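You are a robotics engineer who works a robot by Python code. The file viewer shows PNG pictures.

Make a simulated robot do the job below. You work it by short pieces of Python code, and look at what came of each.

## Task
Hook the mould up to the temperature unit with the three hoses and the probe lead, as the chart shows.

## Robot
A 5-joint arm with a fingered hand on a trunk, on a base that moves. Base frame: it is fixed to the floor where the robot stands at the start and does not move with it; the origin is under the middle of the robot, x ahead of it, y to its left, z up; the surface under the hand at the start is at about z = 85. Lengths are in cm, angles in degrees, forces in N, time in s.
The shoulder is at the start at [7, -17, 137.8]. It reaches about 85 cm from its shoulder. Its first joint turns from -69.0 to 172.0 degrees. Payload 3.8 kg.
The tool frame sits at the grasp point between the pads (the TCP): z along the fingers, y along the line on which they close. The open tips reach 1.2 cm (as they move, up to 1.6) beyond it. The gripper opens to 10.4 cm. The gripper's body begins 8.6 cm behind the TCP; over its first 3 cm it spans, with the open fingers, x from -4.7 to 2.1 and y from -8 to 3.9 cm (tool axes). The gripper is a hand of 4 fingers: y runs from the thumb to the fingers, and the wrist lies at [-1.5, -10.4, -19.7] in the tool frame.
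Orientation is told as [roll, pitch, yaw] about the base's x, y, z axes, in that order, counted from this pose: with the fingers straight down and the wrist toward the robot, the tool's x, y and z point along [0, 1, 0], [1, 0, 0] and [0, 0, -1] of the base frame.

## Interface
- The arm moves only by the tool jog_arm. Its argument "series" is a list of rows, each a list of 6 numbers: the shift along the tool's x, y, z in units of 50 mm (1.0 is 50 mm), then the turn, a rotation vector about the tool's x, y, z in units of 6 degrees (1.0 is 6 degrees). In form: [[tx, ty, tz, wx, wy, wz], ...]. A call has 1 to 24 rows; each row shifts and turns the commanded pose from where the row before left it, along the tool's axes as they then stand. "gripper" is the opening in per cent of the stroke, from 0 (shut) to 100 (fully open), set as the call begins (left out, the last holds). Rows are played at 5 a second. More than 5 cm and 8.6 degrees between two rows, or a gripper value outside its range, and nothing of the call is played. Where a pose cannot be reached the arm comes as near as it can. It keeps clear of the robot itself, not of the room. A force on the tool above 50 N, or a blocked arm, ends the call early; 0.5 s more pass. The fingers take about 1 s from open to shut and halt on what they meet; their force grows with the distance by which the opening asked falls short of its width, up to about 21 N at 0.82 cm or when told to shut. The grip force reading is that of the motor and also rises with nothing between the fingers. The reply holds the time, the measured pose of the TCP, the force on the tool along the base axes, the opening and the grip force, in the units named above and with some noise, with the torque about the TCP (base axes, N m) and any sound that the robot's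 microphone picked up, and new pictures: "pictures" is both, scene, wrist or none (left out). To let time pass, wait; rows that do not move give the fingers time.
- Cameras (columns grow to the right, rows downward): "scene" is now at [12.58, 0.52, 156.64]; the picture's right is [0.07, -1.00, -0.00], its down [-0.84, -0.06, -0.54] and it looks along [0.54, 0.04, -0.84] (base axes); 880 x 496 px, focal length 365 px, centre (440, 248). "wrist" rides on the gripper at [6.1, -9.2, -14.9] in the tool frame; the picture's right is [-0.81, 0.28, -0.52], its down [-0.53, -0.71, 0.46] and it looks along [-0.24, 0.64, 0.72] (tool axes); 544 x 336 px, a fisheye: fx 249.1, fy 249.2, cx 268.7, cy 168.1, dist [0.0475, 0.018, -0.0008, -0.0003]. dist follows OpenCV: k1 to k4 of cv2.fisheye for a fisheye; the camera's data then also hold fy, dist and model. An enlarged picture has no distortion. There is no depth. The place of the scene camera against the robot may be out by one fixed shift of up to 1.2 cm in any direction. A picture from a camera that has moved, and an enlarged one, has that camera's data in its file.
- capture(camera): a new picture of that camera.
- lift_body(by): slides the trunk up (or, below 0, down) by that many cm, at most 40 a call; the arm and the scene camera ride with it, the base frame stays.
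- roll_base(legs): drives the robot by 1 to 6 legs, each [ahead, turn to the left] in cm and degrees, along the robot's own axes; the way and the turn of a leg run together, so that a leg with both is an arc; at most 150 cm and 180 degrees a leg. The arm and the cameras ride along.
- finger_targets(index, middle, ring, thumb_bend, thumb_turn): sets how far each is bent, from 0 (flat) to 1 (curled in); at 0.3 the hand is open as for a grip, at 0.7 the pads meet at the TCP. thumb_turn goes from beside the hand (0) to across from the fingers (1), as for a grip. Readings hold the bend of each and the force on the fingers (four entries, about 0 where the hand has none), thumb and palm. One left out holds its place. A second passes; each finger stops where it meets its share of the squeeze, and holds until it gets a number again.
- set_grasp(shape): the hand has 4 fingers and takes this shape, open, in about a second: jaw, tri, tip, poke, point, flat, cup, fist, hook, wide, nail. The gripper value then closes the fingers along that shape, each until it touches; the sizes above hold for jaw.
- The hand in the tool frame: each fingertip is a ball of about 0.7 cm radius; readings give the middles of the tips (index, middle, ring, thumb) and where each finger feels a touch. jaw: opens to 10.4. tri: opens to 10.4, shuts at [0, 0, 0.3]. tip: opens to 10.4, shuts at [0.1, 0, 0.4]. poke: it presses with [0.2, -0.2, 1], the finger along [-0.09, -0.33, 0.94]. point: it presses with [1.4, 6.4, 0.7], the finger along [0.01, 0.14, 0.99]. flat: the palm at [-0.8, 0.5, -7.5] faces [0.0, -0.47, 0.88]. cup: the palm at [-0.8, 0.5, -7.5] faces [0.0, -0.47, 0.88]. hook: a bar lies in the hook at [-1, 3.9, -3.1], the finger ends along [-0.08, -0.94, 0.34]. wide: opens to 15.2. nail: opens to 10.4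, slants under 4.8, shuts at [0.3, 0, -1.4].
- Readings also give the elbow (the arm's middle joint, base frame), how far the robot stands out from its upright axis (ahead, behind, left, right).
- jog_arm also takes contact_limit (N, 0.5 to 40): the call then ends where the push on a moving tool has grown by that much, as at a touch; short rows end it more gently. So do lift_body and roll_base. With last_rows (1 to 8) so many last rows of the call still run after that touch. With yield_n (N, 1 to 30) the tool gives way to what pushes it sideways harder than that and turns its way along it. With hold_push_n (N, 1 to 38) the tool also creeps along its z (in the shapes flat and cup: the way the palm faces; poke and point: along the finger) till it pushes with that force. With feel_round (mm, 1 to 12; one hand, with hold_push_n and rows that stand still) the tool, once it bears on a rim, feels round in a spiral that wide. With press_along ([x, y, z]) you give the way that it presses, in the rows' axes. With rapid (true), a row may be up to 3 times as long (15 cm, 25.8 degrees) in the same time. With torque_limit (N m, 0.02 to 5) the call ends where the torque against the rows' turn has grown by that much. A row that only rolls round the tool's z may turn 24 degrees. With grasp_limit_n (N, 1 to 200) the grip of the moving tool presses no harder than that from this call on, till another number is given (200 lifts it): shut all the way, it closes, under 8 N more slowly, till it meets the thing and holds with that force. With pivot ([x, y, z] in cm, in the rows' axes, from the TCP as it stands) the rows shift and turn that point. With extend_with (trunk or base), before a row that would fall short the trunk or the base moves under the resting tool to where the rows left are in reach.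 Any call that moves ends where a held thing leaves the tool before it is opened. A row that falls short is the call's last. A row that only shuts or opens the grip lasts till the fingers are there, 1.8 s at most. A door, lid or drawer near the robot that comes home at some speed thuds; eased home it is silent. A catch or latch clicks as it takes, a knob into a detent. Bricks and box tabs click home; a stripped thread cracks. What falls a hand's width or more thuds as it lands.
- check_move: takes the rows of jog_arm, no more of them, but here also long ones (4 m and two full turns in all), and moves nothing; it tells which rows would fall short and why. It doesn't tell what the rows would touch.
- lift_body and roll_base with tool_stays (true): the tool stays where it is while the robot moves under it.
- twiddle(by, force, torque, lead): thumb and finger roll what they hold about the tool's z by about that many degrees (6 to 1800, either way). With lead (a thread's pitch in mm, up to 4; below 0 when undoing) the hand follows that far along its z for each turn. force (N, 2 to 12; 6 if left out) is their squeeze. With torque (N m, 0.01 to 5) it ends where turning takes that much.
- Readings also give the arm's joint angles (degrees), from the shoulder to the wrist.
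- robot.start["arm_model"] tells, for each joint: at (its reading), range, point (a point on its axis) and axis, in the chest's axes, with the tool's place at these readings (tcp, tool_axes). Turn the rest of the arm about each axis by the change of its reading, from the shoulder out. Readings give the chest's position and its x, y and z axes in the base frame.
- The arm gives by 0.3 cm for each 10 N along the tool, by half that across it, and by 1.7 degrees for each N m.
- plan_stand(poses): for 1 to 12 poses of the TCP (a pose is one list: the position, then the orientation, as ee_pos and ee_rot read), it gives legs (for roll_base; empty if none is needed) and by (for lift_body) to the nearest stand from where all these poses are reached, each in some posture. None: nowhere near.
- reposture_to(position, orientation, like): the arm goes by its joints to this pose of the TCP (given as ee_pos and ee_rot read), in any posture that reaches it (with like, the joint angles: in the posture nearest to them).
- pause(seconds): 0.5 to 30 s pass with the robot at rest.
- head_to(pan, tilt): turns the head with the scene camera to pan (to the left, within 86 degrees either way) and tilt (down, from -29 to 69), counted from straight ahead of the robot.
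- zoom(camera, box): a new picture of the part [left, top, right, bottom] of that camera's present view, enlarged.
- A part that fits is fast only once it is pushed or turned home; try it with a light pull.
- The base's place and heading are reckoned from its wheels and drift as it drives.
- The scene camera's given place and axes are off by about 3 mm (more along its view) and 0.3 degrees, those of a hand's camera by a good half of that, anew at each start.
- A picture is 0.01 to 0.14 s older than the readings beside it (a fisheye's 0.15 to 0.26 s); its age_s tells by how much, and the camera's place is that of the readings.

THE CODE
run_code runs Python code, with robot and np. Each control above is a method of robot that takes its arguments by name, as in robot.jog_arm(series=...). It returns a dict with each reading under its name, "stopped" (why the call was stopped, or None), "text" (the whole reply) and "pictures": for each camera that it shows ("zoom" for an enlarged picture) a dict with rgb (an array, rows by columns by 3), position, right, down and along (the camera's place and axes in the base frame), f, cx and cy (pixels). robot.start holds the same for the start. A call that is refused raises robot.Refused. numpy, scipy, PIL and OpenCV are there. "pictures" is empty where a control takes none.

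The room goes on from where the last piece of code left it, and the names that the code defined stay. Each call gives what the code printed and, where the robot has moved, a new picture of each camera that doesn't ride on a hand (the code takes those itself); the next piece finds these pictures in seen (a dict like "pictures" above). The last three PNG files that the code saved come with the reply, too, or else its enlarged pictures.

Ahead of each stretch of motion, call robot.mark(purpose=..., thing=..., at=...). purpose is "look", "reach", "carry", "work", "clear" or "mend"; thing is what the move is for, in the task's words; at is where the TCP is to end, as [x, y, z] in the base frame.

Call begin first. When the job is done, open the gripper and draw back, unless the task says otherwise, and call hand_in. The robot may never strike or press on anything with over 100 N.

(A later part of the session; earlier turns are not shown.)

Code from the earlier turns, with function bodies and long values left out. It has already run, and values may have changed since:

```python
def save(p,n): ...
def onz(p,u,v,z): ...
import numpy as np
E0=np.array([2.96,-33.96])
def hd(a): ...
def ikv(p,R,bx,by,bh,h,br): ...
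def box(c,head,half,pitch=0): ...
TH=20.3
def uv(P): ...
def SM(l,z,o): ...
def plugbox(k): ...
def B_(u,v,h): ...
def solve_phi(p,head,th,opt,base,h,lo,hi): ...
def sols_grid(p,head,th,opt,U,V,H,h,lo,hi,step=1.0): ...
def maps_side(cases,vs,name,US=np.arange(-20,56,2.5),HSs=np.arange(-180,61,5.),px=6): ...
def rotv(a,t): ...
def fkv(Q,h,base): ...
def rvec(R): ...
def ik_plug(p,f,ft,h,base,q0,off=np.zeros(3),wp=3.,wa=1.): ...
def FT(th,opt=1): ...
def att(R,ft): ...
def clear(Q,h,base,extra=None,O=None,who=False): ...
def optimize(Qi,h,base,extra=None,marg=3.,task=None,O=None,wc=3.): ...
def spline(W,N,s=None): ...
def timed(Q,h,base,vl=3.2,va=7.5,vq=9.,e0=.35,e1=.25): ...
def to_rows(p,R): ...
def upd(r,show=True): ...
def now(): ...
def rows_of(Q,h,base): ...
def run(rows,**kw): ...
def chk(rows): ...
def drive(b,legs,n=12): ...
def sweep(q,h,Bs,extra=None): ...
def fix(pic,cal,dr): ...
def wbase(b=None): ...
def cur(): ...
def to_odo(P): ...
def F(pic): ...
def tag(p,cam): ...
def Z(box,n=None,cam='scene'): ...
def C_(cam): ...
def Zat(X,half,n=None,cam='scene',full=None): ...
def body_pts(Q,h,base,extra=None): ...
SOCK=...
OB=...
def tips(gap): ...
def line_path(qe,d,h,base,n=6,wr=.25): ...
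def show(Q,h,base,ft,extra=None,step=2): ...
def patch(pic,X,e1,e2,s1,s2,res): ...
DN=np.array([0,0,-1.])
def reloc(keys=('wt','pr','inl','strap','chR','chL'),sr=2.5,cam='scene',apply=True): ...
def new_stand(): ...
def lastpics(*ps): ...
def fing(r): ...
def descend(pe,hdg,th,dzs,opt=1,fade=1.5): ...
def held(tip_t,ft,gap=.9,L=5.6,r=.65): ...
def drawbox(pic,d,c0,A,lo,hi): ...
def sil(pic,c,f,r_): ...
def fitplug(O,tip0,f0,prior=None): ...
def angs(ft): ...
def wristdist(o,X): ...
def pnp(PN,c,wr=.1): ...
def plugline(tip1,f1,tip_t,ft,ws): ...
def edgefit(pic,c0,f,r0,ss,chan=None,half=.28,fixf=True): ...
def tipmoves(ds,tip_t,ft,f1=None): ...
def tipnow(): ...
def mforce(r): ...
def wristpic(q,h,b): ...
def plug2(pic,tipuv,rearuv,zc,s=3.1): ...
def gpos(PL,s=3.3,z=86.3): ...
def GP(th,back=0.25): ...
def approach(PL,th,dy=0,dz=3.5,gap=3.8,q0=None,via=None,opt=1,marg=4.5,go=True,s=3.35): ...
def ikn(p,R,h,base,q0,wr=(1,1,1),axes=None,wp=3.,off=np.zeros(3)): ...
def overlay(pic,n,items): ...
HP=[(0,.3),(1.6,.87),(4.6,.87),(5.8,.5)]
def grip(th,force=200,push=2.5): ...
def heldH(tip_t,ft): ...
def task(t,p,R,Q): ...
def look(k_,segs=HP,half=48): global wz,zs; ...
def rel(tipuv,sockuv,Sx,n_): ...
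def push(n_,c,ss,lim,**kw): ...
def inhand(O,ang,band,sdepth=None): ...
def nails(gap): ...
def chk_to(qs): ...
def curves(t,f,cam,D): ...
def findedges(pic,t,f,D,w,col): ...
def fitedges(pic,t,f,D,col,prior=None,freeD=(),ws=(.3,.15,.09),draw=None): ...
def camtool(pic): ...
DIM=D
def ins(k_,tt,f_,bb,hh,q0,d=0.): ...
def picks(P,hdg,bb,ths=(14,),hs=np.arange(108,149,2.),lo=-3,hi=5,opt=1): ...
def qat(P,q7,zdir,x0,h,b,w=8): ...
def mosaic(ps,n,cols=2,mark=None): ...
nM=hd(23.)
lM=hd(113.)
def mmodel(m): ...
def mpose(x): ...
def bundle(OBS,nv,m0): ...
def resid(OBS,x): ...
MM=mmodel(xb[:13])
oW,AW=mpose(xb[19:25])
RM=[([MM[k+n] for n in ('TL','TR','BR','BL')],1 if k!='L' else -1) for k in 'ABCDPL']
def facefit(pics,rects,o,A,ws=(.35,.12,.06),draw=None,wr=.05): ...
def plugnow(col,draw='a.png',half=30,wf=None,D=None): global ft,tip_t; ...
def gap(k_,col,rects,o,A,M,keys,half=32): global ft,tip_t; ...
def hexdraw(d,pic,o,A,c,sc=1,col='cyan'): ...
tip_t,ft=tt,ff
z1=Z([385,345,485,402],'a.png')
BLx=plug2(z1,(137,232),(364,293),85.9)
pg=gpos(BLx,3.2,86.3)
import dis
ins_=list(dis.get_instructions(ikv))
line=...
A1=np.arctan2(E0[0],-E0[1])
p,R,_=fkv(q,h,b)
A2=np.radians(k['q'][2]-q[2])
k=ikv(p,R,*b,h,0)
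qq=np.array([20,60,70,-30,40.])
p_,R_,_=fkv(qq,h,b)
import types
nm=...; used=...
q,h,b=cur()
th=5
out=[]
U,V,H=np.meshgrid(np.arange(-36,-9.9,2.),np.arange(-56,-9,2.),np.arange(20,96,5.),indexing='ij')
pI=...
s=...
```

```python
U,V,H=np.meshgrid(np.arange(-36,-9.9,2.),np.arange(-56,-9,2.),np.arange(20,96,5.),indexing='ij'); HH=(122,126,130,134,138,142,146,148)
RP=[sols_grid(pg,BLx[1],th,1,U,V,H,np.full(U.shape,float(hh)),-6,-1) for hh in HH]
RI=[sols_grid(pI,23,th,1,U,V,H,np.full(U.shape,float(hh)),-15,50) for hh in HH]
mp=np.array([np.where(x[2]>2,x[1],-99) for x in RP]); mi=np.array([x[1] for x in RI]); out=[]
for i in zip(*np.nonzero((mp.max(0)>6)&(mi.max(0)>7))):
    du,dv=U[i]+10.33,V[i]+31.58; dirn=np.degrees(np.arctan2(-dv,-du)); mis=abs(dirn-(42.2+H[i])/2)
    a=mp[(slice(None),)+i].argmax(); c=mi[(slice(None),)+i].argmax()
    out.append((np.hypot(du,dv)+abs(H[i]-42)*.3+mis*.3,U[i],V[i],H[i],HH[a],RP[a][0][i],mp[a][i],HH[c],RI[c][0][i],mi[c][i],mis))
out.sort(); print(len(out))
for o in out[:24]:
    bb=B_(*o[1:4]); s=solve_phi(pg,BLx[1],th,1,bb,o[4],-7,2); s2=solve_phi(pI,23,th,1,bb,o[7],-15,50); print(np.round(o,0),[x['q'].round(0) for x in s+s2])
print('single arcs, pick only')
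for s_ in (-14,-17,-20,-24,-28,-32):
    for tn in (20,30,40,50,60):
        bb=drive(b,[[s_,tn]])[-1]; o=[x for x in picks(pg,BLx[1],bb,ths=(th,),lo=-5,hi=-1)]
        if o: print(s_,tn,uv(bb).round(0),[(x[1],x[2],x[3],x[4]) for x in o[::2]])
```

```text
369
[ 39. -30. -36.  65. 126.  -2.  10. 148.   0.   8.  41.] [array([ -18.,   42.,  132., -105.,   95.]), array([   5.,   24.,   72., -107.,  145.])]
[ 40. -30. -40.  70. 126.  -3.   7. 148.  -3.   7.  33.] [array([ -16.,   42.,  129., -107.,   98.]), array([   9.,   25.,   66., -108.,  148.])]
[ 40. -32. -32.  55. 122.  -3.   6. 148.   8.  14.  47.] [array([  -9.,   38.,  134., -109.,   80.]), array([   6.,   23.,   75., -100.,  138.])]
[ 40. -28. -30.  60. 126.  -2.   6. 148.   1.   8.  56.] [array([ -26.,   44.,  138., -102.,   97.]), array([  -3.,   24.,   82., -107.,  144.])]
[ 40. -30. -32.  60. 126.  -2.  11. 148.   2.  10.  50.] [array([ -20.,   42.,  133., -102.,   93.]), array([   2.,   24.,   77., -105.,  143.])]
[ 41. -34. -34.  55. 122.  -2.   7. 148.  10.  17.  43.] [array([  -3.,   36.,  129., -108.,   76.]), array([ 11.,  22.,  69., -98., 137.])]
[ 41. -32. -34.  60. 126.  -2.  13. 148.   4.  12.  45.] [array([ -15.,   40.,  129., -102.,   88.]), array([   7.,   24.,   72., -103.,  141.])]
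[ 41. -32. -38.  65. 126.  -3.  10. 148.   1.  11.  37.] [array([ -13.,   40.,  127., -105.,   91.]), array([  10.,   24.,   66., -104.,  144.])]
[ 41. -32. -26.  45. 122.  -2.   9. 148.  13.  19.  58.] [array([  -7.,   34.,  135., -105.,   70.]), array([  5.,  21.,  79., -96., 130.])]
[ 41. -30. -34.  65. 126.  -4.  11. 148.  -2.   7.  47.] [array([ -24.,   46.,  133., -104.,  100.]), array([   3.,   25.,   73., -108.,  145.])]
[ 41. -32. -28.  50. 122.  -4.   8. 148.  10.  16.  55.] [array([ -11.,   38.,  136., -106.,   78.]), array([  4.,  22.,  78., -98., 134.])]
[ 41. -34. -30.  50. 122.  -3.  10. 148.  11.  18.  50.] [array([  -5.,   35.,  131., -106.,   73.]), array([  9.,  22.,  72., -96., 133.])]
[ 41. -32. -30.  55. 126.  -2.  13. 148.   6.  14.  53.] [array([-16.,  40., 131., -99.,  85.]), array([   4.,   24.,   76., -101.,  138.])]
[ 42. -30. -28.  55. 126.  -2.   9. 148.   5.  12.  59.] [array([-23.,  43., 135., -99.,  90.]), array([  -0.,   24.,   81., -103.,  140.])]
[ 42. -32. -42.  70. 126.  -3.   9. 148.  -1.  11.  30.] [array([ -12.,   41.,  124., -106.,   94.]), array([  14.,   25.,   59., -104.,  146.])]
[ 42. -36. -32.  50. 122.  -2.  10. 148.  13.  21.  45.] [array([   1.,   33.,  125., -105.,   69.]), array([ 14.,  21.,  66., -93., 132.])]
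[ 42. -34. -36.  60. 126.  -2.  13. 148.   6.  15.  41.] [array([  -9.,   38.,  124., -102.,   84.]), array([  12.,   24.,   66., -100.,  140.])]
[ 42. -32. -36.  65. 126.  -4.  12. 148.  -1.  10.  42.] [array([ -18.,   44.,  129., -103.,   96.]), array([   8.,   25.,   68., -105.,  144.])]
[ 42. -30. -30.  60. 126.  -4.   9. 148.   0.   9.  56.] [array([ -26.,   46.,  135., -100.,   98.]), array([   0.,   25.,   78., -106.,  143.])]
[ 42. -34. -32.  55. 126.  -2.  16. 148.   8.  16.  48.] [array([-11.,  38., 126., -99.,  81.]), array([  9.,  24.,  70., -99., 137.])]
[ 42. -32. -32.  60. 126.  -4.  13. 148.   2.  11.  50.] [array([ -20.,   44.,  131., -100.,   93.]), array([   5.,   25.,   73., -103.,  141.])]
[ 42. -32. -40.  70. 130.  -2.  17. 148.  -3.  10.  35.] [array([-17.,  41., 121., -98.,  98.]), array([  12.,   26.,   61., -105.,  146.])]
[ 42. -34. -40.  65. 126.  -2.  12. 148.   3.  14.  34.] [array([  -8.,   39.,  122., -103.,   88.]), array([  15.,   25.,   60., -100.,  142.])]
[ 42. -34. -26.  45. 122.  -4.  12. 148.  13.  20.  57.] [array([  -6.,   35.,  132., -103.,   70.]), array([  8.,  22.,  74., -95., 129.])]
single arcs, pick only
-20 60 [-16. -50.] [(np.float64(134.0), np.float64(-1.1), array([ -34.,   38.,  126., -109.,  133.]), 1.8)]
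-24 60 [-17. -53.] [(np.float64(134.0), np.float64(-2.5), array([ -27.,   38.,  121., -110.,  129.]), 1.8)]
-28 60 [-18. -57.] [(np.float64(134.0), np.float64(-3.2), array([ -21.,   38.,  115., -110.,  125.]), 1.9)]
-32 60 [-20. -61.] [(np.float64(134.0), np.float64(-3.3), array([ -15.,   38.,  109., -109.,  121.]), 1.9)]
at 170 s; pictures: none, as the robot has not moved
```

```python
SS,TT=np.meshgrid(np.arange(-40,-5,3.),np.arange(-50,61,5.),indexing='ij'); BB=np.array([[drive(b,[[s_,t_]],1)[-1] for s_,t_ in zip(r1,r2)] for r1,r2 in zip(SS,TT)])
U=BB[...,:2]@hd(TH)[:2]; V=BB[...,:2]@hd(TH+90)[:2]; H=BB[...,2]-TH; HH=(118,122,126,130,134,138,142,146,148)
RI=[sols_grid(pI,23,th,1,U,V,H,np.full(U.shape,float(hh)),-15,50) for hh in HH]; mi=np.array([x[1] for x in RI])
for dy in (0,10):
    RP=[sols_grid(pg,BLx[1]+dy,th,1,U,V,H,np.full(U.shape,float(hh)),-20,40) for hh in HH]
    ph=np.array([np.where((x[1]>3.5)&(x[2]>2),np.abs(x[0]+2),99) for x in RP]); print('dy',dy,'best |phi+2|; columns: turn',TT[0].astype(int))
    for i in range(SS.shape[0]): print(int(SS[i,0]),' '.join('%3d'%x if x<90 else '  .' for x in ph.min(0)[i]))
print('insertion: least phi'); ph=np.array([np.where(x[1]>6,x[0],99) for x in RI])
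for i in range(SS.shape[0]): print(int(SS[i,0]),' '.join('%3d'%x if x<90 else '  .' for x in ph.min(0)[i]))
```

```text
dy 0 best |phi+2|; columns: turn [-50 -45 -40 -35 -30 -25 -20 -15 -10  -5   0   5  10  15  20  25  30  35  40  45  50  55  60]
-40   .   .   .   .   .   .   .   .   .   .  36  34  31  28  25  22  18  15  12   8   5   1   0
-37   .   .   .   .   .   .   .   .  39  38  36  34  31  28  24  21  18  14  10   8   4   0   1
-34   .   .   .   .   .   .   .   .  40  38  36  33  30  27  24  20  17  14  11   7   3   2   1
-31   .   .   .   .   .   .   .   .  41  39  36  33  30  26  23  20  17  13  10   6   5   2   1
-28   .   .   .   .   .   .   .   .  41  39  36  33  30  26  23  20  16  13  10   8   5   2   1
-25   .   .   .   .   .   .   .   .  41  39  36  33  29  26  23  19  16  13  11   8   5   2   1
-22   .   .   .   .   .   .   .   .  41  39  36  33  29  26  22  19  16  12  11   8   6   3   0
-19   .   .   .   .   .   .   .   .   .  39  36  33  29  25  22  19  16  14  12   9   6   4   1
-16   .   .   .   .   .   .   .   .   .  39  36  33  29  26  23  19  17  15  12  10   7   5   3
-13   .   .   .   .   .   .   .   .   .  39  36  33  29  26  23  19  16  13  11  11   9   7   5
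-10   .   .   .   .   .   .   .   .   .  39  36  33  29  26  22  19  17  14  14  13  11   9   8
-7   .   .   .   .   .   .   .   .   .  39  36  33  29  27  23  20  19  18  16  14  13  12  11
dy 10 best |phi+2|; columns: turn [-50 -45 -40 -35 -30 -25 -20 -15 -10  -5   0   5  10  15  20  25  30  35  40  45  50  55  60]
-40   .   .   .   .   .   .   .   .   .   .  35  33  30  27  23  19  16  12   8   4   2   0   1
-37   .   .   .   .   .   .   .   .  38  37  35  32  29  26  22  18  14  11   8   4   0   1   1
-34   .   .   .   .   .   .   .  41  40  37  35  32  28  25  21  18  14  11   7   3   2   1   1
-31   .   .   .   .   .   .   .   .  41  38  35  32  28  24  21  17  13  10   6   5   2   1   2
-28   .   .   .   .   .   .   .   .  41  38  35  31  28  24  20  16  13   9   8   5   2   1   1
-25   .   .   .   .   .   .   .   .   .  38  35  31  28  24  20  17  14  11   8   5   2   1   0
-22   .   .   .   .   .   .   .   .  41  38  35  31  27  24  20  17  14  11   8   5   3   0   1
-19   .   .   .   .   .   .   .   .   .  39  35  31  27  23  20  17  14  11   8   6   4   1   1
-16   .   .   .   .   .   .   .   .   .  39  35  31  27  23  20  17  14  12   9   7   5   3   1
-13   .   .   .   .   .   .   .   .   .  39  35  31  27  23  20  17  15  12  10   8  10   8   7
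-10   .   .   .   .   .   .   .   .   .  39  35  31  27  24  20  18  15  13  14  13  12  11  10
-7   .   .   .   .   .   .   .   .   .  39  35  31  27  24  21  18  18  17  16  15  14  14  17
insertion: least phi
-40   .   .   .   .   .   .  44  44  42  41  38  36  32  29  25  21  17  11   8   .   .   .   .
-37   .   .   .   .   .  47  46  44  43  41  38  35  31  28  24  19  15  10   4  -2   .   .   .
-34   .   .   .   .   .  48  46  45  43  41  38  35  31  27  22  18  13   8   2  -4   .   .   .
-31   .   .   .   .   .  48  47  45  43  41  38  34  30  26  22  16  12   6  -1  -6   .   .   .
-28   .   .   .   .   .  48  47  45  43  41  37  34  30  26  21  16  10   4  -3   .   .   .   .
-25   .   .   .   .   .  49  47  45  43  41  37  33  30  25  21  15   9   .   .   .   .   .   .
-22   .   .   .   .   .   .  48  45  43  40  37  33  29  24  20  14   8   .   .   .   .   .   .
-19   .   .   .   .   .   .  48  46  43  40  37  33  29  25  19  14   .   .   .   .   .   .   .
-16   .   .   .   .   .   .  48  46  43  40  37  33  29  24  19  13   .   .   .   .   .   .   .
-13   .   .   .   .   .   .  48  45  43  40  37  33  28  24  19  13   .   .   .   .   .   .   .
-10   .   .   .   .   .   .  48  45  43  40  37  33  28  24  18  13   .   .   .   .   .   .   .
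-7   .   .   .   .   .   .  48  45  43  40  37  33  28  24  19  13   .   .   .   .   .   .   .
at 170 s; pictures: none, as the robot has not moved
```

```python
for s_,tn in [(-22,55),(-25,50),(-31,45),(-34,45),(-37,45),(-37,48)]:
    bb=drive(b,[[s_,tn]])[-1]; print(s_,tn,uv(bb).round(1),round(bb[2]-TH))
    for hh in (122,126,130,134,138,142,146,148):
        a=[(round(x['phi']),x['q'].round(0).astype(int).tolist(),round(float(clear(x['q'],hh,bb,tips(2.6),O={k:v for k,v in OB.items() if k!='table'})),1)) for x in solve_phi(pg,BLx[1]+5,th,1,bb,hh,-10,12) if x['marg']>2]
        c=[(round(x['phi']),x['q'].round(0).astype(int).tolist()) for x in solve_phi(pI,23,th,1,bb,hh,-25,50) if x['marg']>2]
        if a or c: print('   ',hh,'pick',a,'ins',c)
```

```text
-22 55 [-17.7 -51.4] 97
    134 pick [(1, [-29, 38, 124, -105, 122], 1.4)] ins []
    138 pick [(4, [-29, 35, 117, -96, 121], 1.3)] ins []
    142 pick [(7, [-28, 32, 109, -88, 120], 1.2)] ins []
    146 pick [(10, [-26, 29, 100, -80, 118], 1.1)] ins []
    148 pick [(11, [-25, 28, 96, -76, 117], 1.1)] ins []
-25 50 [-19.7 -53.9] 92
    130 pick [(1, [-18, 38, 124, -111, 111], 1.4)] ins []
    134 pick [(4, [-19, 35, 118, -103, 111], 1.3)] ins []
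    138 pick [(6, [-19, 33, 111, -95, 111], 1.2)] ins []
    142 pick [(9, [-18, 30, 103, -87, 110], 1.2)] ins []
    146 pick [(11, [-17, 28, 95, -80, 109], 1.1)] ins []
    148 pick [(12, [-16, 26, 90, -76, 108], 1.1)] ins []
-31 45 [-23.2 -58.9] 87
    130 pick [(4, [-3, 33, 112, -108, 98], 1.3)] ins []
    134 pick [(6, [-4, 31, 106, -100, 99], 1.2)] ins []
    138 pick [(8, [-4, 29, 99, -93, 99], 1.2)] ins []
    142 pick [(11, [-4, 27, 91, -85, 98], 1.1)] ins []
    146 pick [] ins [(-7, [28, 23, 40, -110, 157])]
    148 pick [] ins [(-5, [29, 23, 34, -104, 157])]
-34 45 [-24.5 -61.5] 87
    126 pick [(3, [4, 34, 111, -113, 94], 1.3)] ins []
    130 pick [(5, [2, 32, 106, -106, 95], 1.3)] ins []
    134 pick [(7, [1, 31, 100, -99, 96], 1.2)] ins []
    138 pick [(9, [1, 29, 93, -91, 96], 1.2)] ins []
    142 pick [(11, [1, 27, 85, -84, 96], 1.1)] ins []
    146 pick [] ins [(-3, [33, 24, 32, -103, 156])]
    148 pick [] ins [(-1, [35, 23, 25, -96, 156])]
-37 45 [-25.7 -64.2] 87
    126 pick [(4, [9, 34, 105, -110, 91], 1.3)] ins []
    130 pick [(6, [7, 32, 99, -104, 93], 1.3)] ins []
    134 pick [(7, [6, 30, 93, -97, 93], 1.2)] ins []
    138 pick [(9, [6, 28, 86, -89, 94], 1.1)] ins []
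    142 pick [(11, [7, 26, 78, -82, 94], 1.1)] ins [(-2, [36, 26, 36, -108, 154])]
-37 48 [-24.8 -64.4] 90
    126 pick [(2, [6, 36, 107, -112, 95], 1.4)] ins []
    130 pick [(3, [4, 34, 101, -105, 97], 1.3)] ins []
    134 pick [(5, [3, 32, 95, -98, 97], 1.3)] ins []
    138 pick [(7, [3, 30, 88, -90, 98], 1.2)] ins []
    142 pick [(9, [4, 28, 80, -83, 97], 1.1)] ins [(-5, [37, 27, 31, -109, 155])]
    146 pick [(11, [6, 26, 70, -75, 97], 1.1)] ins []
at 170 s; pictures: none, as the robot has not moved
```

```python
bP=drive(b,[[-22,55]])[-1]
for s_,tn in [(12,-30),(14,-35),(16,-40),(18,-30),(22,-32),(22,-40),(22,-48)]:
    bb=drive(bP,[[s_,tn]])[-1]; print(s_,tn,uv(bb).round(1),round(bb[2]-TH),[(hh,round(x['phi']),x['q'].round(0).astype(int).tolist()) for hh in (134,138,143,148) for x in solve_phi(pI,23,th,1,bb,hh,-25,50) if x['marg']>2])
bb=drive(bP,[[22,-32]])[-1]
for qq in ([-29,38,124,-105,122],[-33,38,128,-106,124]): chk_to([np.array(qq,float)])
```

```text
12 -30 [-16.  -39.7] 67 [(148, 13, [-11, 14, 99, -108, 157])]
14 -35 [-15.2 -37.9] 62 [(148, 20, [-14, 12, 104, -102, 154])]
16 -40 [-14.2 -36.1] 57 [(143, 24, [-17, 11, 116, -108, 149]), (148, 26, [-18, 10, 107, -97, 150])]
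18 -30 [-15.2 -33.8] 67 [(148, 8, [-17, 16, 102, -110, 158])]
22 -32 [-14.3 -30. ] 65 [(148, 8, [-22, 17, 106, -108, 157])]
22 -40 [-12.9 -30.4] 57 [(143, 19, [-24, 14, 120, -110, 151]), (148, 21, [-25, 13, 111, -98, 151])]
22 -48 [-11.5 -31. ] 49 [(138, 28, [-23, 10, 131, -112, 143]), (143, 29, [-25, 9, 122, -101, 143]), (148, 31, [-25, 8, 112, -89, 142])]
every row is in reach
every row is in reach
at 170 s; pictures: scene
```

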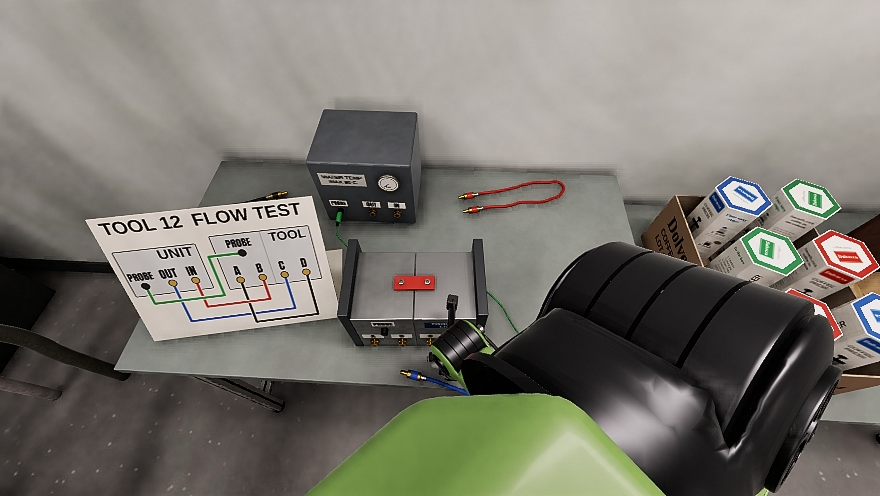

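```python
q,h,b=cur(); p,R,_=fkv(q,h,b)
qL=ikn(p-1.5*nM-1.5*lM+[0,0,5],R,h,b,q,wr=(.2,)*3); Qp=timed(spline([q,qL],8),h,b,vl=2); show(Qp,h,b,ft,tips(2.8),1)
print(sweep(qL,h,drive(b,[[-22,55]]),tips(2.8)).round(1))
robot.mark(purpose='mend',thing='blue hose',at=to_odo(pg))
r=run(rows_of(Qp,h,b),gripper=28,grasp_limit_n=200); fing(r)
r=upd(robot.head_to(pan=-72,tilt=52))
```

```text
0 [-29.   2. 115. -79. 140.] [ 29.  -16.8  90.2] [23.7 -0.  40.7] 2.6
1 [-30.   2. 117. -81. 140.] [ 28.9 -17.1  91. ] [23.7  0.  40.6] 3.4
2 [-31.   2. 120. -83. 140.] [ 28.7 -17.7  92.4] [23.6  0.1 40.6] 3.8
3 [-32.   2. 123. -85. 140.] [ 28.5 -18.2  93.6] [23.6  0.2 40.5] 4.2
4 [-33.   2. 126. -86. 140.] [ 28.3 -18.5  94.6] [23.6  0.2 40.5] 4.5
5 [-34.   2. 127. -87. 140.] [ 28.2 -18.8  95.2] [23.6  0.2 40.4] 4.7
{'table': (2.6, (0, 17)), 'mould': (3.2, (0, 16)), 'plateR': (4.2, (0, 7))}
[ 4.7  6.2  7.7  7.9  8.4  9.2 10.1 11.2 12.5 13.8 15.3 16.8 18.3]
t 171.4 stop None pos [28.87, -18.14, 94.94] rot [7.1, 40.3, -71.1] F [0.4, -0.6, -0.4] gap 2.84 gf 0.0 q [-33.7   2.2 126.8 -86.8 140.3] base [  2.24 -32.98  63.51] h 147.86
    ["joints allow a turn about the tool's z of: [0.0, 0.0]"]
   tips [[0.86, 2.24, 0.34], [-0.79, 2.25, 0.39], [-2.52, -0.7, -5.5], [0.02, -2.19, 0.34]] ff [0.0, 0.0, 0.0, 0.1, 0.0, 0.0] bend [0.59, 0.59, 0.95, 0.59, 1.0]
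t 172.8 stop None pos [28.9, -18.09, 94.95] rot [7.1, 40.3, -71.0] F [-0.4, 0.6, -0.4] gap 2.84 gf 0.1 q [-33.7   2.2 126.8 -86.8 140.3] base [  2.24 -32.96  63.51] h 147.86
at 173 s; pictures: scene
```

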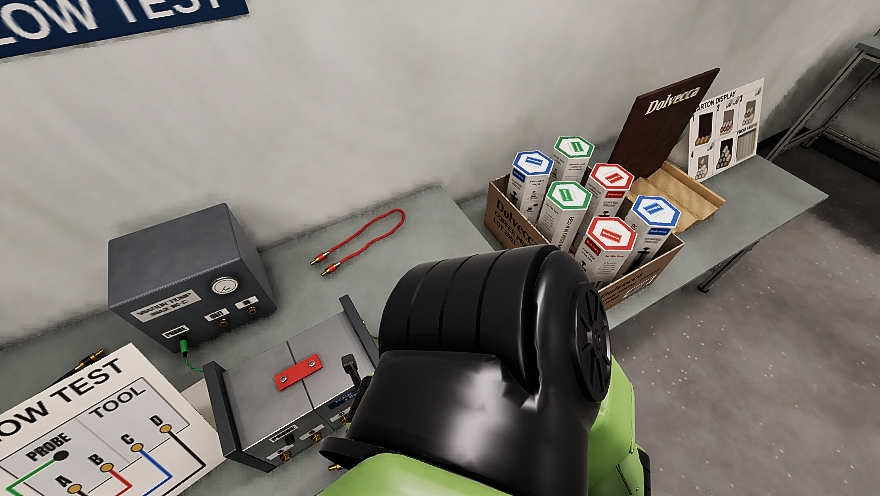

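```python
r=upd(robot.roll_base(legs=[[-22,55]])); new_stand(); reloc(sr=3.5); q,h,b=cur(); print(b,uv(b),b[2]-TH)
w=C_('wrist'); save(w,'w.png')
```

```text
t 175.8 stop None pos [4.81, -23.91, 94.93] rot [7.0, 40.5, -14.8] F [-0.3, -0.3, 0.7] gap 2.84 gf 0.0 q [-33.6   2.1 126.7 -86.8 140.2] base [  2.57 -54.22 119.82] h 147.87
   wt 0.78 -2.02 0.94;   pr 0.89 -2.06 1.06;   inl 0.95 -1.74 0.78;   strap 0.29 -1.1 0.54;   chR 0.95 -1.7 0.62;   chL 0.92 -2.22 1.06;
 drift [-1.44 -0.15 -2.19] res 0.08 5
[  1.13 -54.37 117.63] [-17.8  -51.38] 97.32979981480337
at 176 s; pictures: scene, w.png
```

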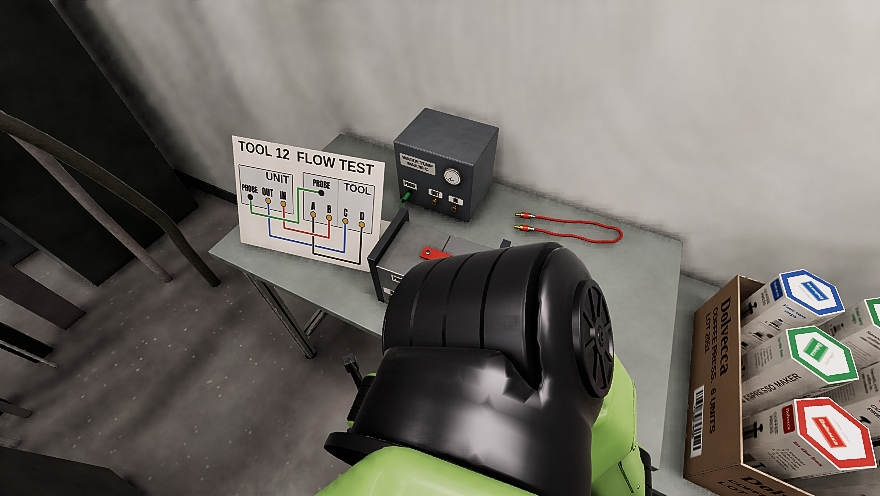

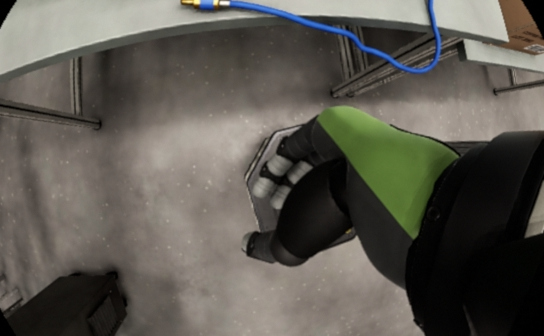

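```python
for k_ in ('A','B','C','D','MP'): OB['s'+k_]=box(SOCK[k_][0]+.6*nM,22.9,[.6,.9,.9])
q,h,b=cur(); th=4; hG=132.5
qg=ik_plug(pg,hd(BLx[1]+2),FT(th),hG,b,np.array([-29,38,124,-105,122.])); print(qg,att(fkv(qg,hG,b)[1],FT(th)),clear(qg,hG,b,tips(2.8),who=True))
qA=ik_plug(pg-.6*nM,hd(BLx[1]+2),FT(th),hG,b,qg)
print([round(float(clear(qA,hh,b,tips(2.8))),1) for hh in np.arange(148,135,-1.)])
Qp=timed(optimize(spline([q,qA],12),h,b,tips(2.8),marg=3),h,b); show(Qp,h,b,FT(th),tips(2.8),2)
rows=rows_of(Qp,h,b); chk(rows)
robot.mark(purpose='mend',thing='blue hose',at=to_odo(pg))
r=run(rows+[[0]*6]*2)
wf=C_('wrist'); save(wf,'w.png'); z1=Zat(pg,40,None,'wrist',wf); overlay(z1,'a.png',[(BLx[0],hd(BLx[1]),HP,'cyan')])
```

```text
[ -26.76   37.98  124.98 -110.95  122.4 ] [100.3   0.   -0.5] {'table': (0.1, (17,)), 'mould': (1.4, (19,)), 'sB': (1.3, (11,)), 'sC': (0.5, (19,)), 'sD': (4.4, (8,)), 'sMP': (4.7, (14,))}
[2.9, 2.4, 2.1, 2.0, 2.0, 2.0, 2.0, 2.0, 2.0, 2.0, 2.0, 2.0, 1.5]
0 [-34.   2. 127. -87. 140.] [  4.6 -24.1  95. ] [71.1  2.3 40.5] 18.5
2 [-32.   9. 128. -91. 137.] [  8.  -22.4  95.7] [77.6  4.6 34.5] 15.6
4 [-30.  18. 128. -98. 133.] [ 13.2 -19.8  97.1] [86.7  5.8 24.1] 13.1
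6 [ -28.   27.  128. -104.  128.] [ 18.5 -17.3  98.9] [94.1  4.5 13.3] 8.9
8 [ -27.   34.  126. -109.  124.] [ 22.7 -15.3 100.6] [98.6  1.8  4.8] 4.5
10 [ -27.   37.  126. -111.  122.] [ 25.  -14.3 101.7] [100.3   0.    0.3] 2.8
{'mould': (2.8, (10, 19))}
every row is in reach
fingertips at the last pose, as now bent (base frame): [[26.9, -12.0, 101.3], [27.3, -13.7, 101.2], [24.9, -16.4, 106.9], [22.8, -13.9, 101.3]]
t 178.3 stop None pos [25.05, -13.4, 101.63] rot [4.1, 0.2, 12.6] F [0.1, -0.8, 0.0] gap 2.84 gf 0.0 q [ -26.8   37.5  125.8 -111.3  122.3] base [  2.63 -54.37 119.82] h 147.72
    ['mean force: [0.22, -0.21, -0.1]', "joints allow a turn about the tool's z of: [0.0, 0.0]"]
at 178 s; pictures: scene, w.png, a.png
```

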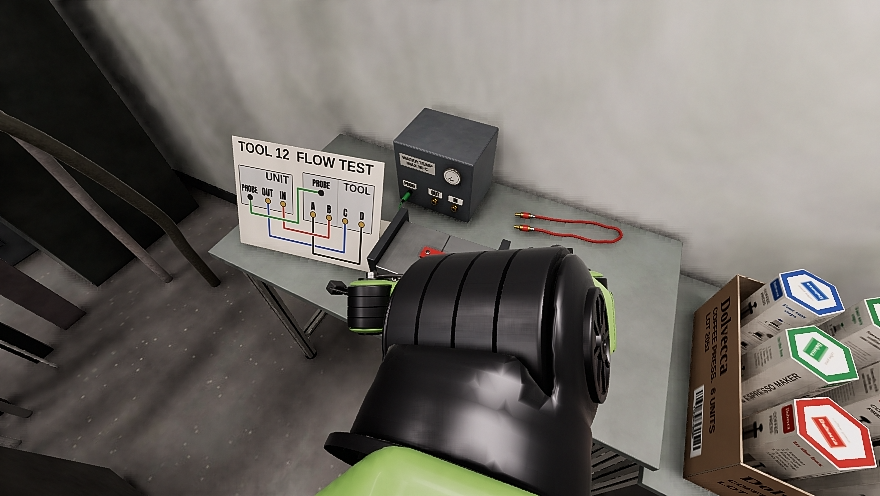

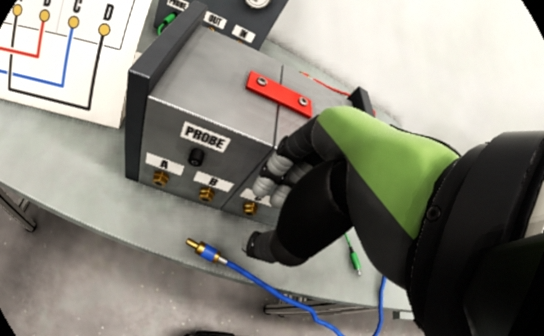

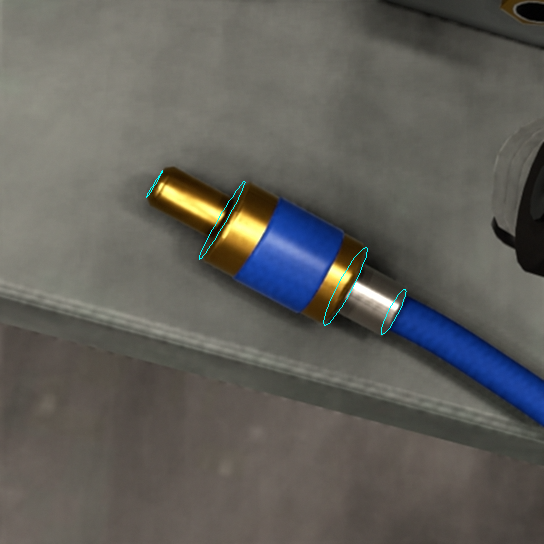

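```python
W3={k:Zat(oW+AW@(MM[k]+[.6,0,1.5]),28,None,'wrist',wf) for k in ('A','B','MP')}
oo,AA=facefit(list(W3.values()),RM,oW,AW); mosaic(W3,'b.png',3,mark=lambda k:[oo+AA@MM[k]])
r=upd(robot.lift_body(by=-12)); r=upd(robot.pause(seconds=.5),False)
wf=C_('wrist'); save(wf,'w.png'); z1=Zat(BLx[0]-2.6*hd(BLx[1]),45,None,'wrist',wf)
t,f,_=fitedges(z1,BLx[0],hd(BLx[1]),DIM,'blue',draw='a.png'); print(t,np.degrees(np.arctan2(f[1],f[0])),f[2]); p,R=camtool(z1); print('camtool',p,'fk',fkv(*cur())[0])
```

```text
face: n 125 med 0.003 offset [ 0.16 -0.11  0.01 -0.08 -0.09 -0.18] sd [0.01 0.   0.01]
544 544
t 180.2 stop None pos [24.83, -13.39, 89.79] rot [4.1, 0.1, 12.6] F [0.6, 0.0, -1.0] gap 2.84 gf 0.1 q [ -26.7   37.5  126.  -111.6  122.3] base [  2.5  -54.32 119.82] h 135.72
  edges {'sil': 40, 'band': 39, 'tip': 5} med res 0.006 cm sd depth 0.041
[ 24.92 -11.04  85.84] 97.97857563401568 -0.013335007736066553
camtool [ 25.08 -14.44  89.65] fk [ 24.92 -14.41  89.76]
at 181 s; pictures: scene, b.png, w.png, a.png
```

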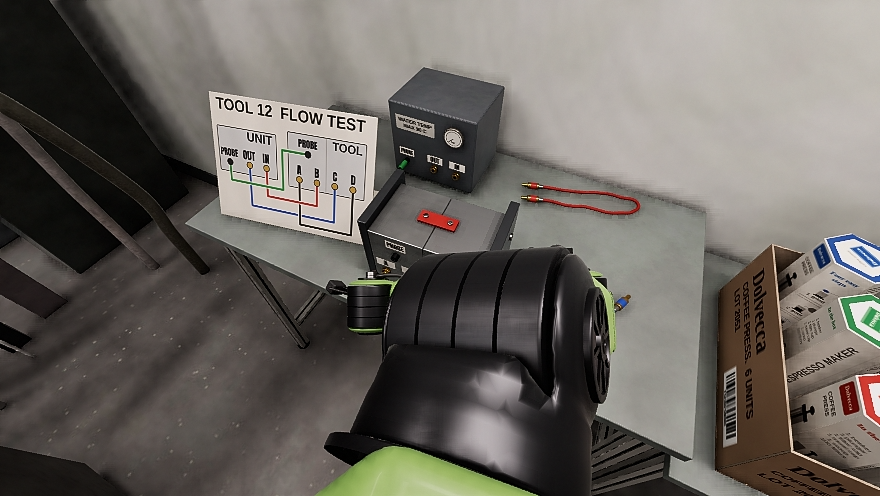

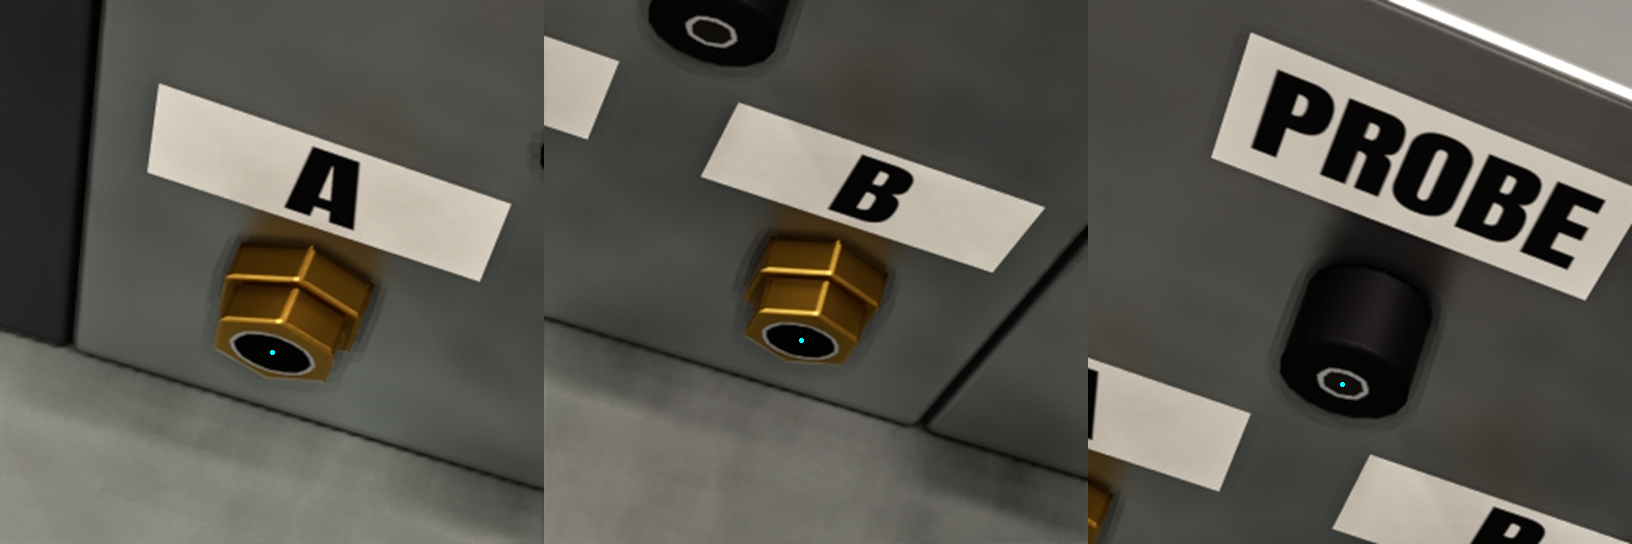

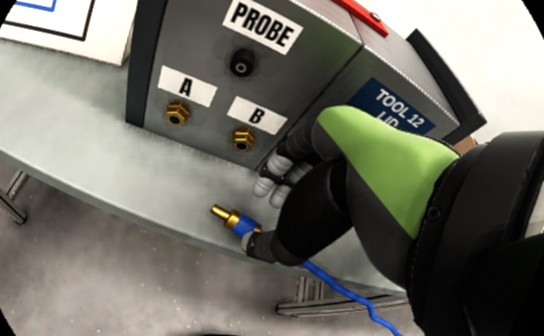

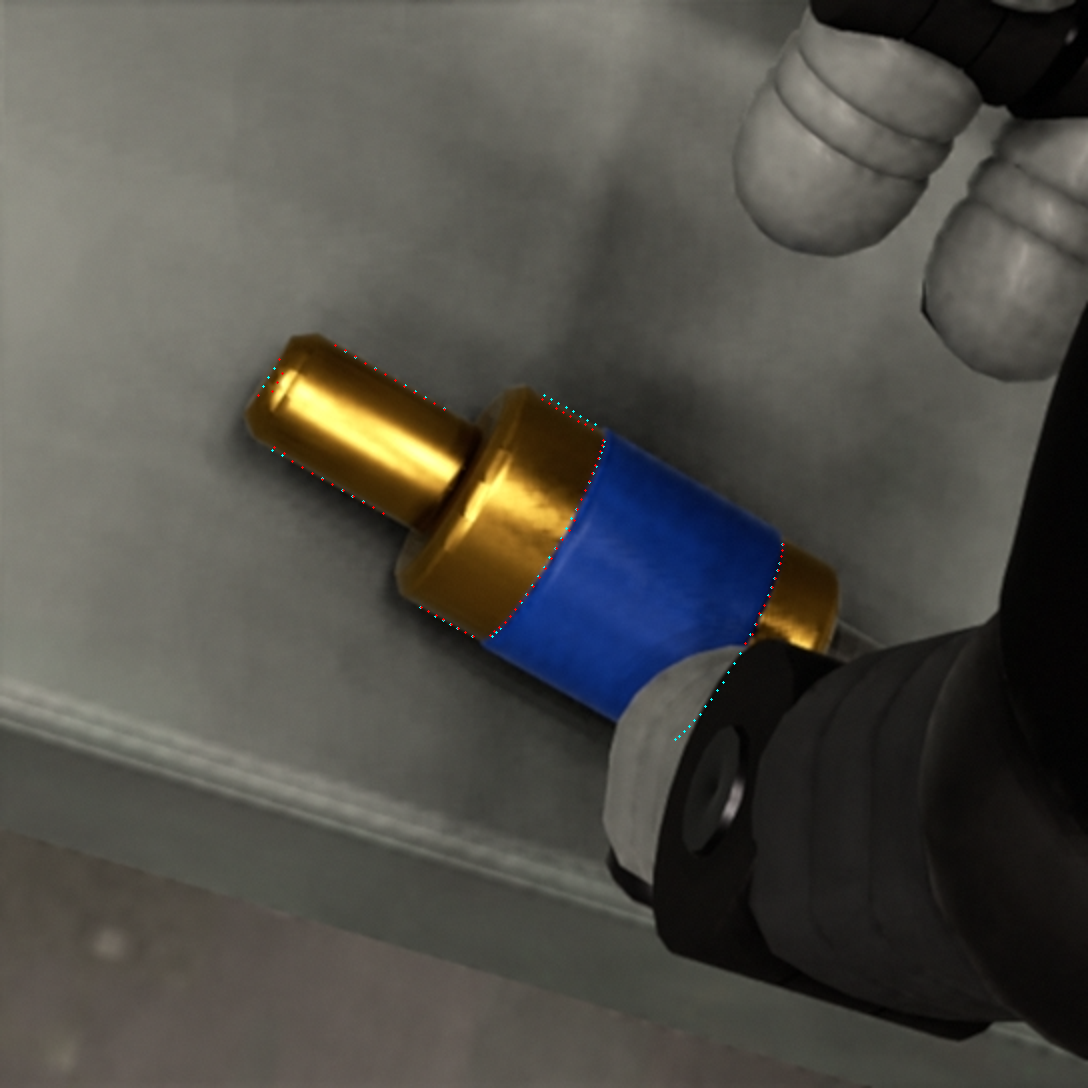

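```python
W4={k:Zat(oW+AW@(MM[k]+[.6,0,1.5]),36,None,'wrist',wf) for k in ('A','B','MP')}
oo,AA=facefit(list(W4.values()),RM,oW,AW); mosaic(W4,'b.png',3,mark=lambda k:[oo+AA@MM[k]])
q,h,b=cur(); pk,Rk,_=fkv(q,h,b); dcam=p-pk
pe=np.r_[(t-3.25*hd(98)-dcam)[:2],pk[2]-.5]; qe=ik_plug(pe,hd(98.5),FT(4),h,b,q); print(qe,att(fkv(qe,h,b)[1],FT(4)),clear(qe,h-3.,b,tips(2.8),who=True))
r=run(rows_of(spline([q,qe],3),h,b))
r=upd(robot.lift_body(by=-3.6,contact_limit=3.5)); fing(r); print(fkv(*cur())[0])
```

```text
face: n 75 med 0.005 offset [-0.02 -0.12 -0.05 -0.12 -0.05 -0.17] sd [0.01 0.   0.01]
544 544
[ -25.8    36.98  124.28 -111.8   123.07] [98.5  0.  -0.1] {'table': (0.0, (17,)), 'mould': (1.8, (19,)), 'sB': (1.5, (11,)), 'sC': (0.7, (19,)), 'sD': (4.7, (8,)), 'sMP': (4.9, (14,))}
t 181.4 stop None pos [25.3, -13.26, 89.25] rot [3.6, -0.1, 10.7] F [0.6, 0.2, 1.1] gap 2.84 gf 0.0 q [ -25.8   36.9  124.3 -112.   122.8] base [  2.51 -54.29 119.82] h 135.72
    ["joints allow a turn about the tool's z of: [0.0, 0.0]"]
t 184.0 stop the force on the tool changed by as much as was asked; the commanded pose is now the measured one pos [25.41, -13.2, 86.19] rot [3.7, -0.2, 10.7] F [0.9, 0.5, 0.0] gap 2.86 gf 0.1 q [ -25.9   37.   124.1 -111.8  122.8] base [  2.59 -54.35 119.82] h 132.9
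   tips [[0.86, 2.24, 0.34], [-0.79, 2.25, 0.39], [-2.52, -0.7, -5.5], [0.02, -2.19, 0.34]] ff [0.0, 0.2, 0.0, 0.1, 0.1, 0.0] bend [0.59, 0.59, 0.95, 0.59, 1.0]
[ 25.42 -14.37  86.35]
at 184 s; pictures: scene, b.png
```

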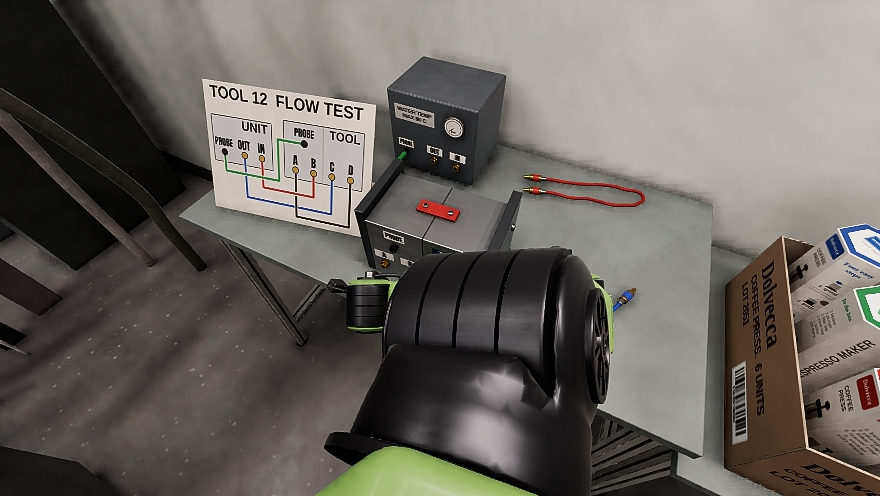

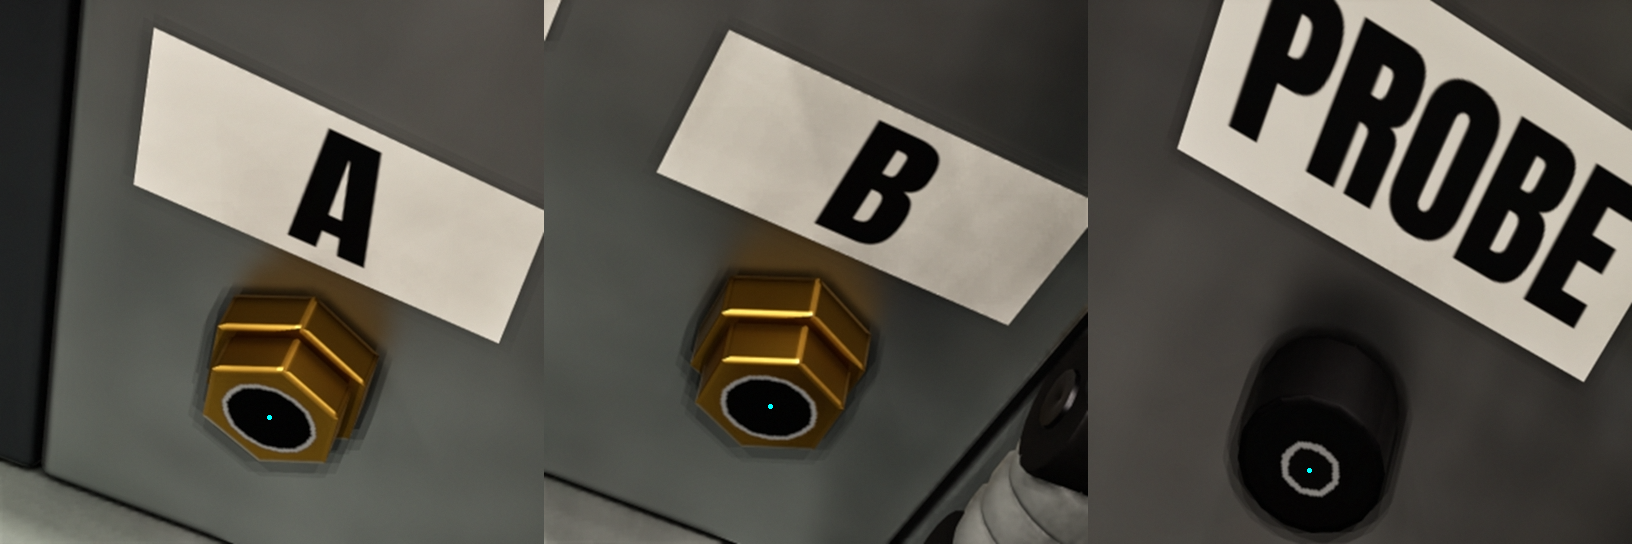

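```python
q,h,b=cur(); p,R,_=fkv(q,h,b); dn=[float(x) for x in R.T@DN]
r=upd(robot.jog_arm(series=[[0]*6]*4,hold_push_n=4,press_along=dn)); fing(r)
wf=C_('wrist'); z1=Zat(t-2.6*hd(98),50,'b.png','wrist',wf); p,R=camtool(z1); print('camtool',p)
t_,f_,_=fitedges(z1,t,f,DIM,'blue'); print('plug in tool',R.T@(t_-p),angs(R.T@f_))
```

```text
t 185.2 stop None pos [25.41, -13.23, 86.23] rot [3.7, -0.1, 10.7] F [-0.5, 1.1, 3.2] gap 2.95 gf 0.1 q [ -25.8   37.   123.9 -111.6  122.8] base [  2.55 -54.37 119.82] h 132.8
    ['mean force: [0.45, 0.35, 2.94]', 'touch: [-, [-1.27, 1.87, 1.18], -, -]', "joints allow a turn about the tool's z of: [0.0, 0.0]"]
   tips [[0.86, 2.24, 0.34], [-0.89, 2.14, 0.24], [-2.52, -0.7, -5.5], [-0.04, -2.23, 0.3]] ff [0.0, 3.0, 0.1, 0.0, 0.1, 0.0] bend [0.59, 0.59, 0.95, 0.59, 1.0]
camtool [ 25.53 -14.25  86.02]
  edges {'sil': 40, 'band': 52, 'tip': 5} med res 0.005 cm sd depth 0.033
plug in tool [3.29 0.03 0.51] [5.  0.7]
at 185 s; pictures: scene, b.png
```

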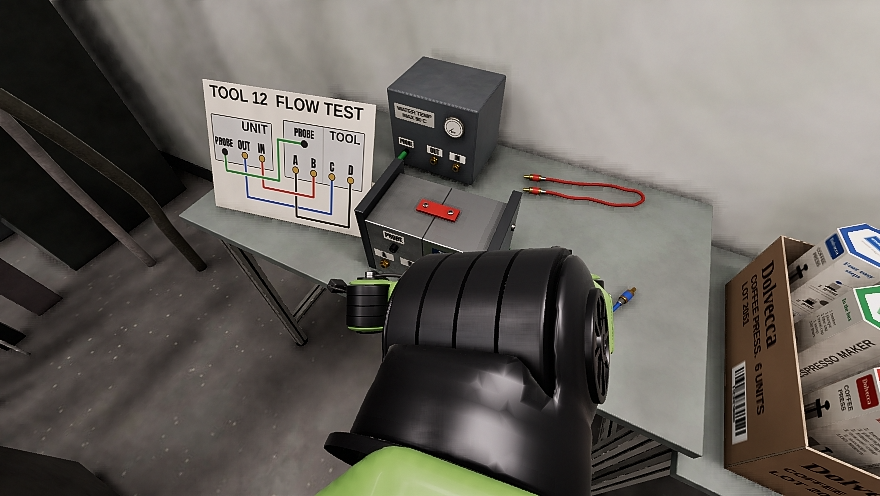

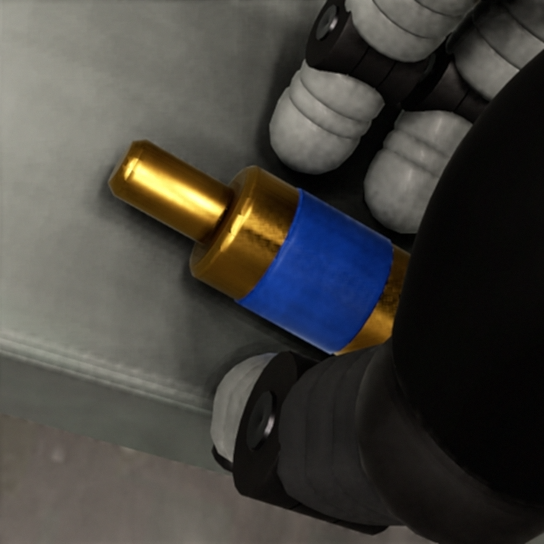

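```python
tip_t,ft=R.T@(t_-p),R.T@f_
r=upd(robot.jog_arm(series=[[0]*6]*6,gripper=0,grasp_limit_n=200,hold_push_n=3.5,press_along=dn)); fing(r)
tt,ff,_,_=plugnow('blue')
def seat(r,tt,ff):
    T=np.array(r['fingertips'])[[0,1,3]]; a=np.array([tt+ff*((x-tt)@ff) for x in T]); d=T-a
    print('  seat: tip z minus axis z (index, middle, thumb)',d[:,2],'distance',np.linalg.norm(d,axis=1),'s',((tt-T)@ff))
seat(r,tt,ff)
```

```text
t 187.0 stop None pos [25.42, -13.24, 86.19] rot [3.8, -0.1, 10.7] F [-0.3, -0.1, 2.4] gap 1.3 gf 20.7 q [ -25.9   37.   123.9 -111.5  122.9] base [  2.56 -54.36 119.83] h 132.8
    ['mean force: [0.44, 0.33, 2.8]', 'touch: [[0.79, 0.83, 0.48], [-0.93, 0.89, 0.37], -, [-0.04, -0.92, 0.29]]', "joints allow a turn about the tool's z of: [0.0, 0.0]"]
   tips [[0.77, 1.29, 0.39], [-0.88, 1.28, 0.32], [-2.41, -0.66, -6.33], [-0.03, -1.43, 0.29]] ff [11.3, 9.4, 0.0, 0.0, 19.2, 0.0] bend [0.65, 0.66, 1.0, 0.65, 1.0]
  edges {'sil': 40, 'band': 38, 'tip': 5} med res 0.005 cm sd depth 0.030
  in hand [3.26 0.06 0.49] [4.6 1. ] was [3.29 0.03 0.51] [5.  0.7]
  seat: tip z minus axis z (index, middle, thumb) [0.1  0.16 0.07] distance [1.28 1.3  1.43] s [2.47 4.12 3.32]
at 187 s; pictures: scene, a.png
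```

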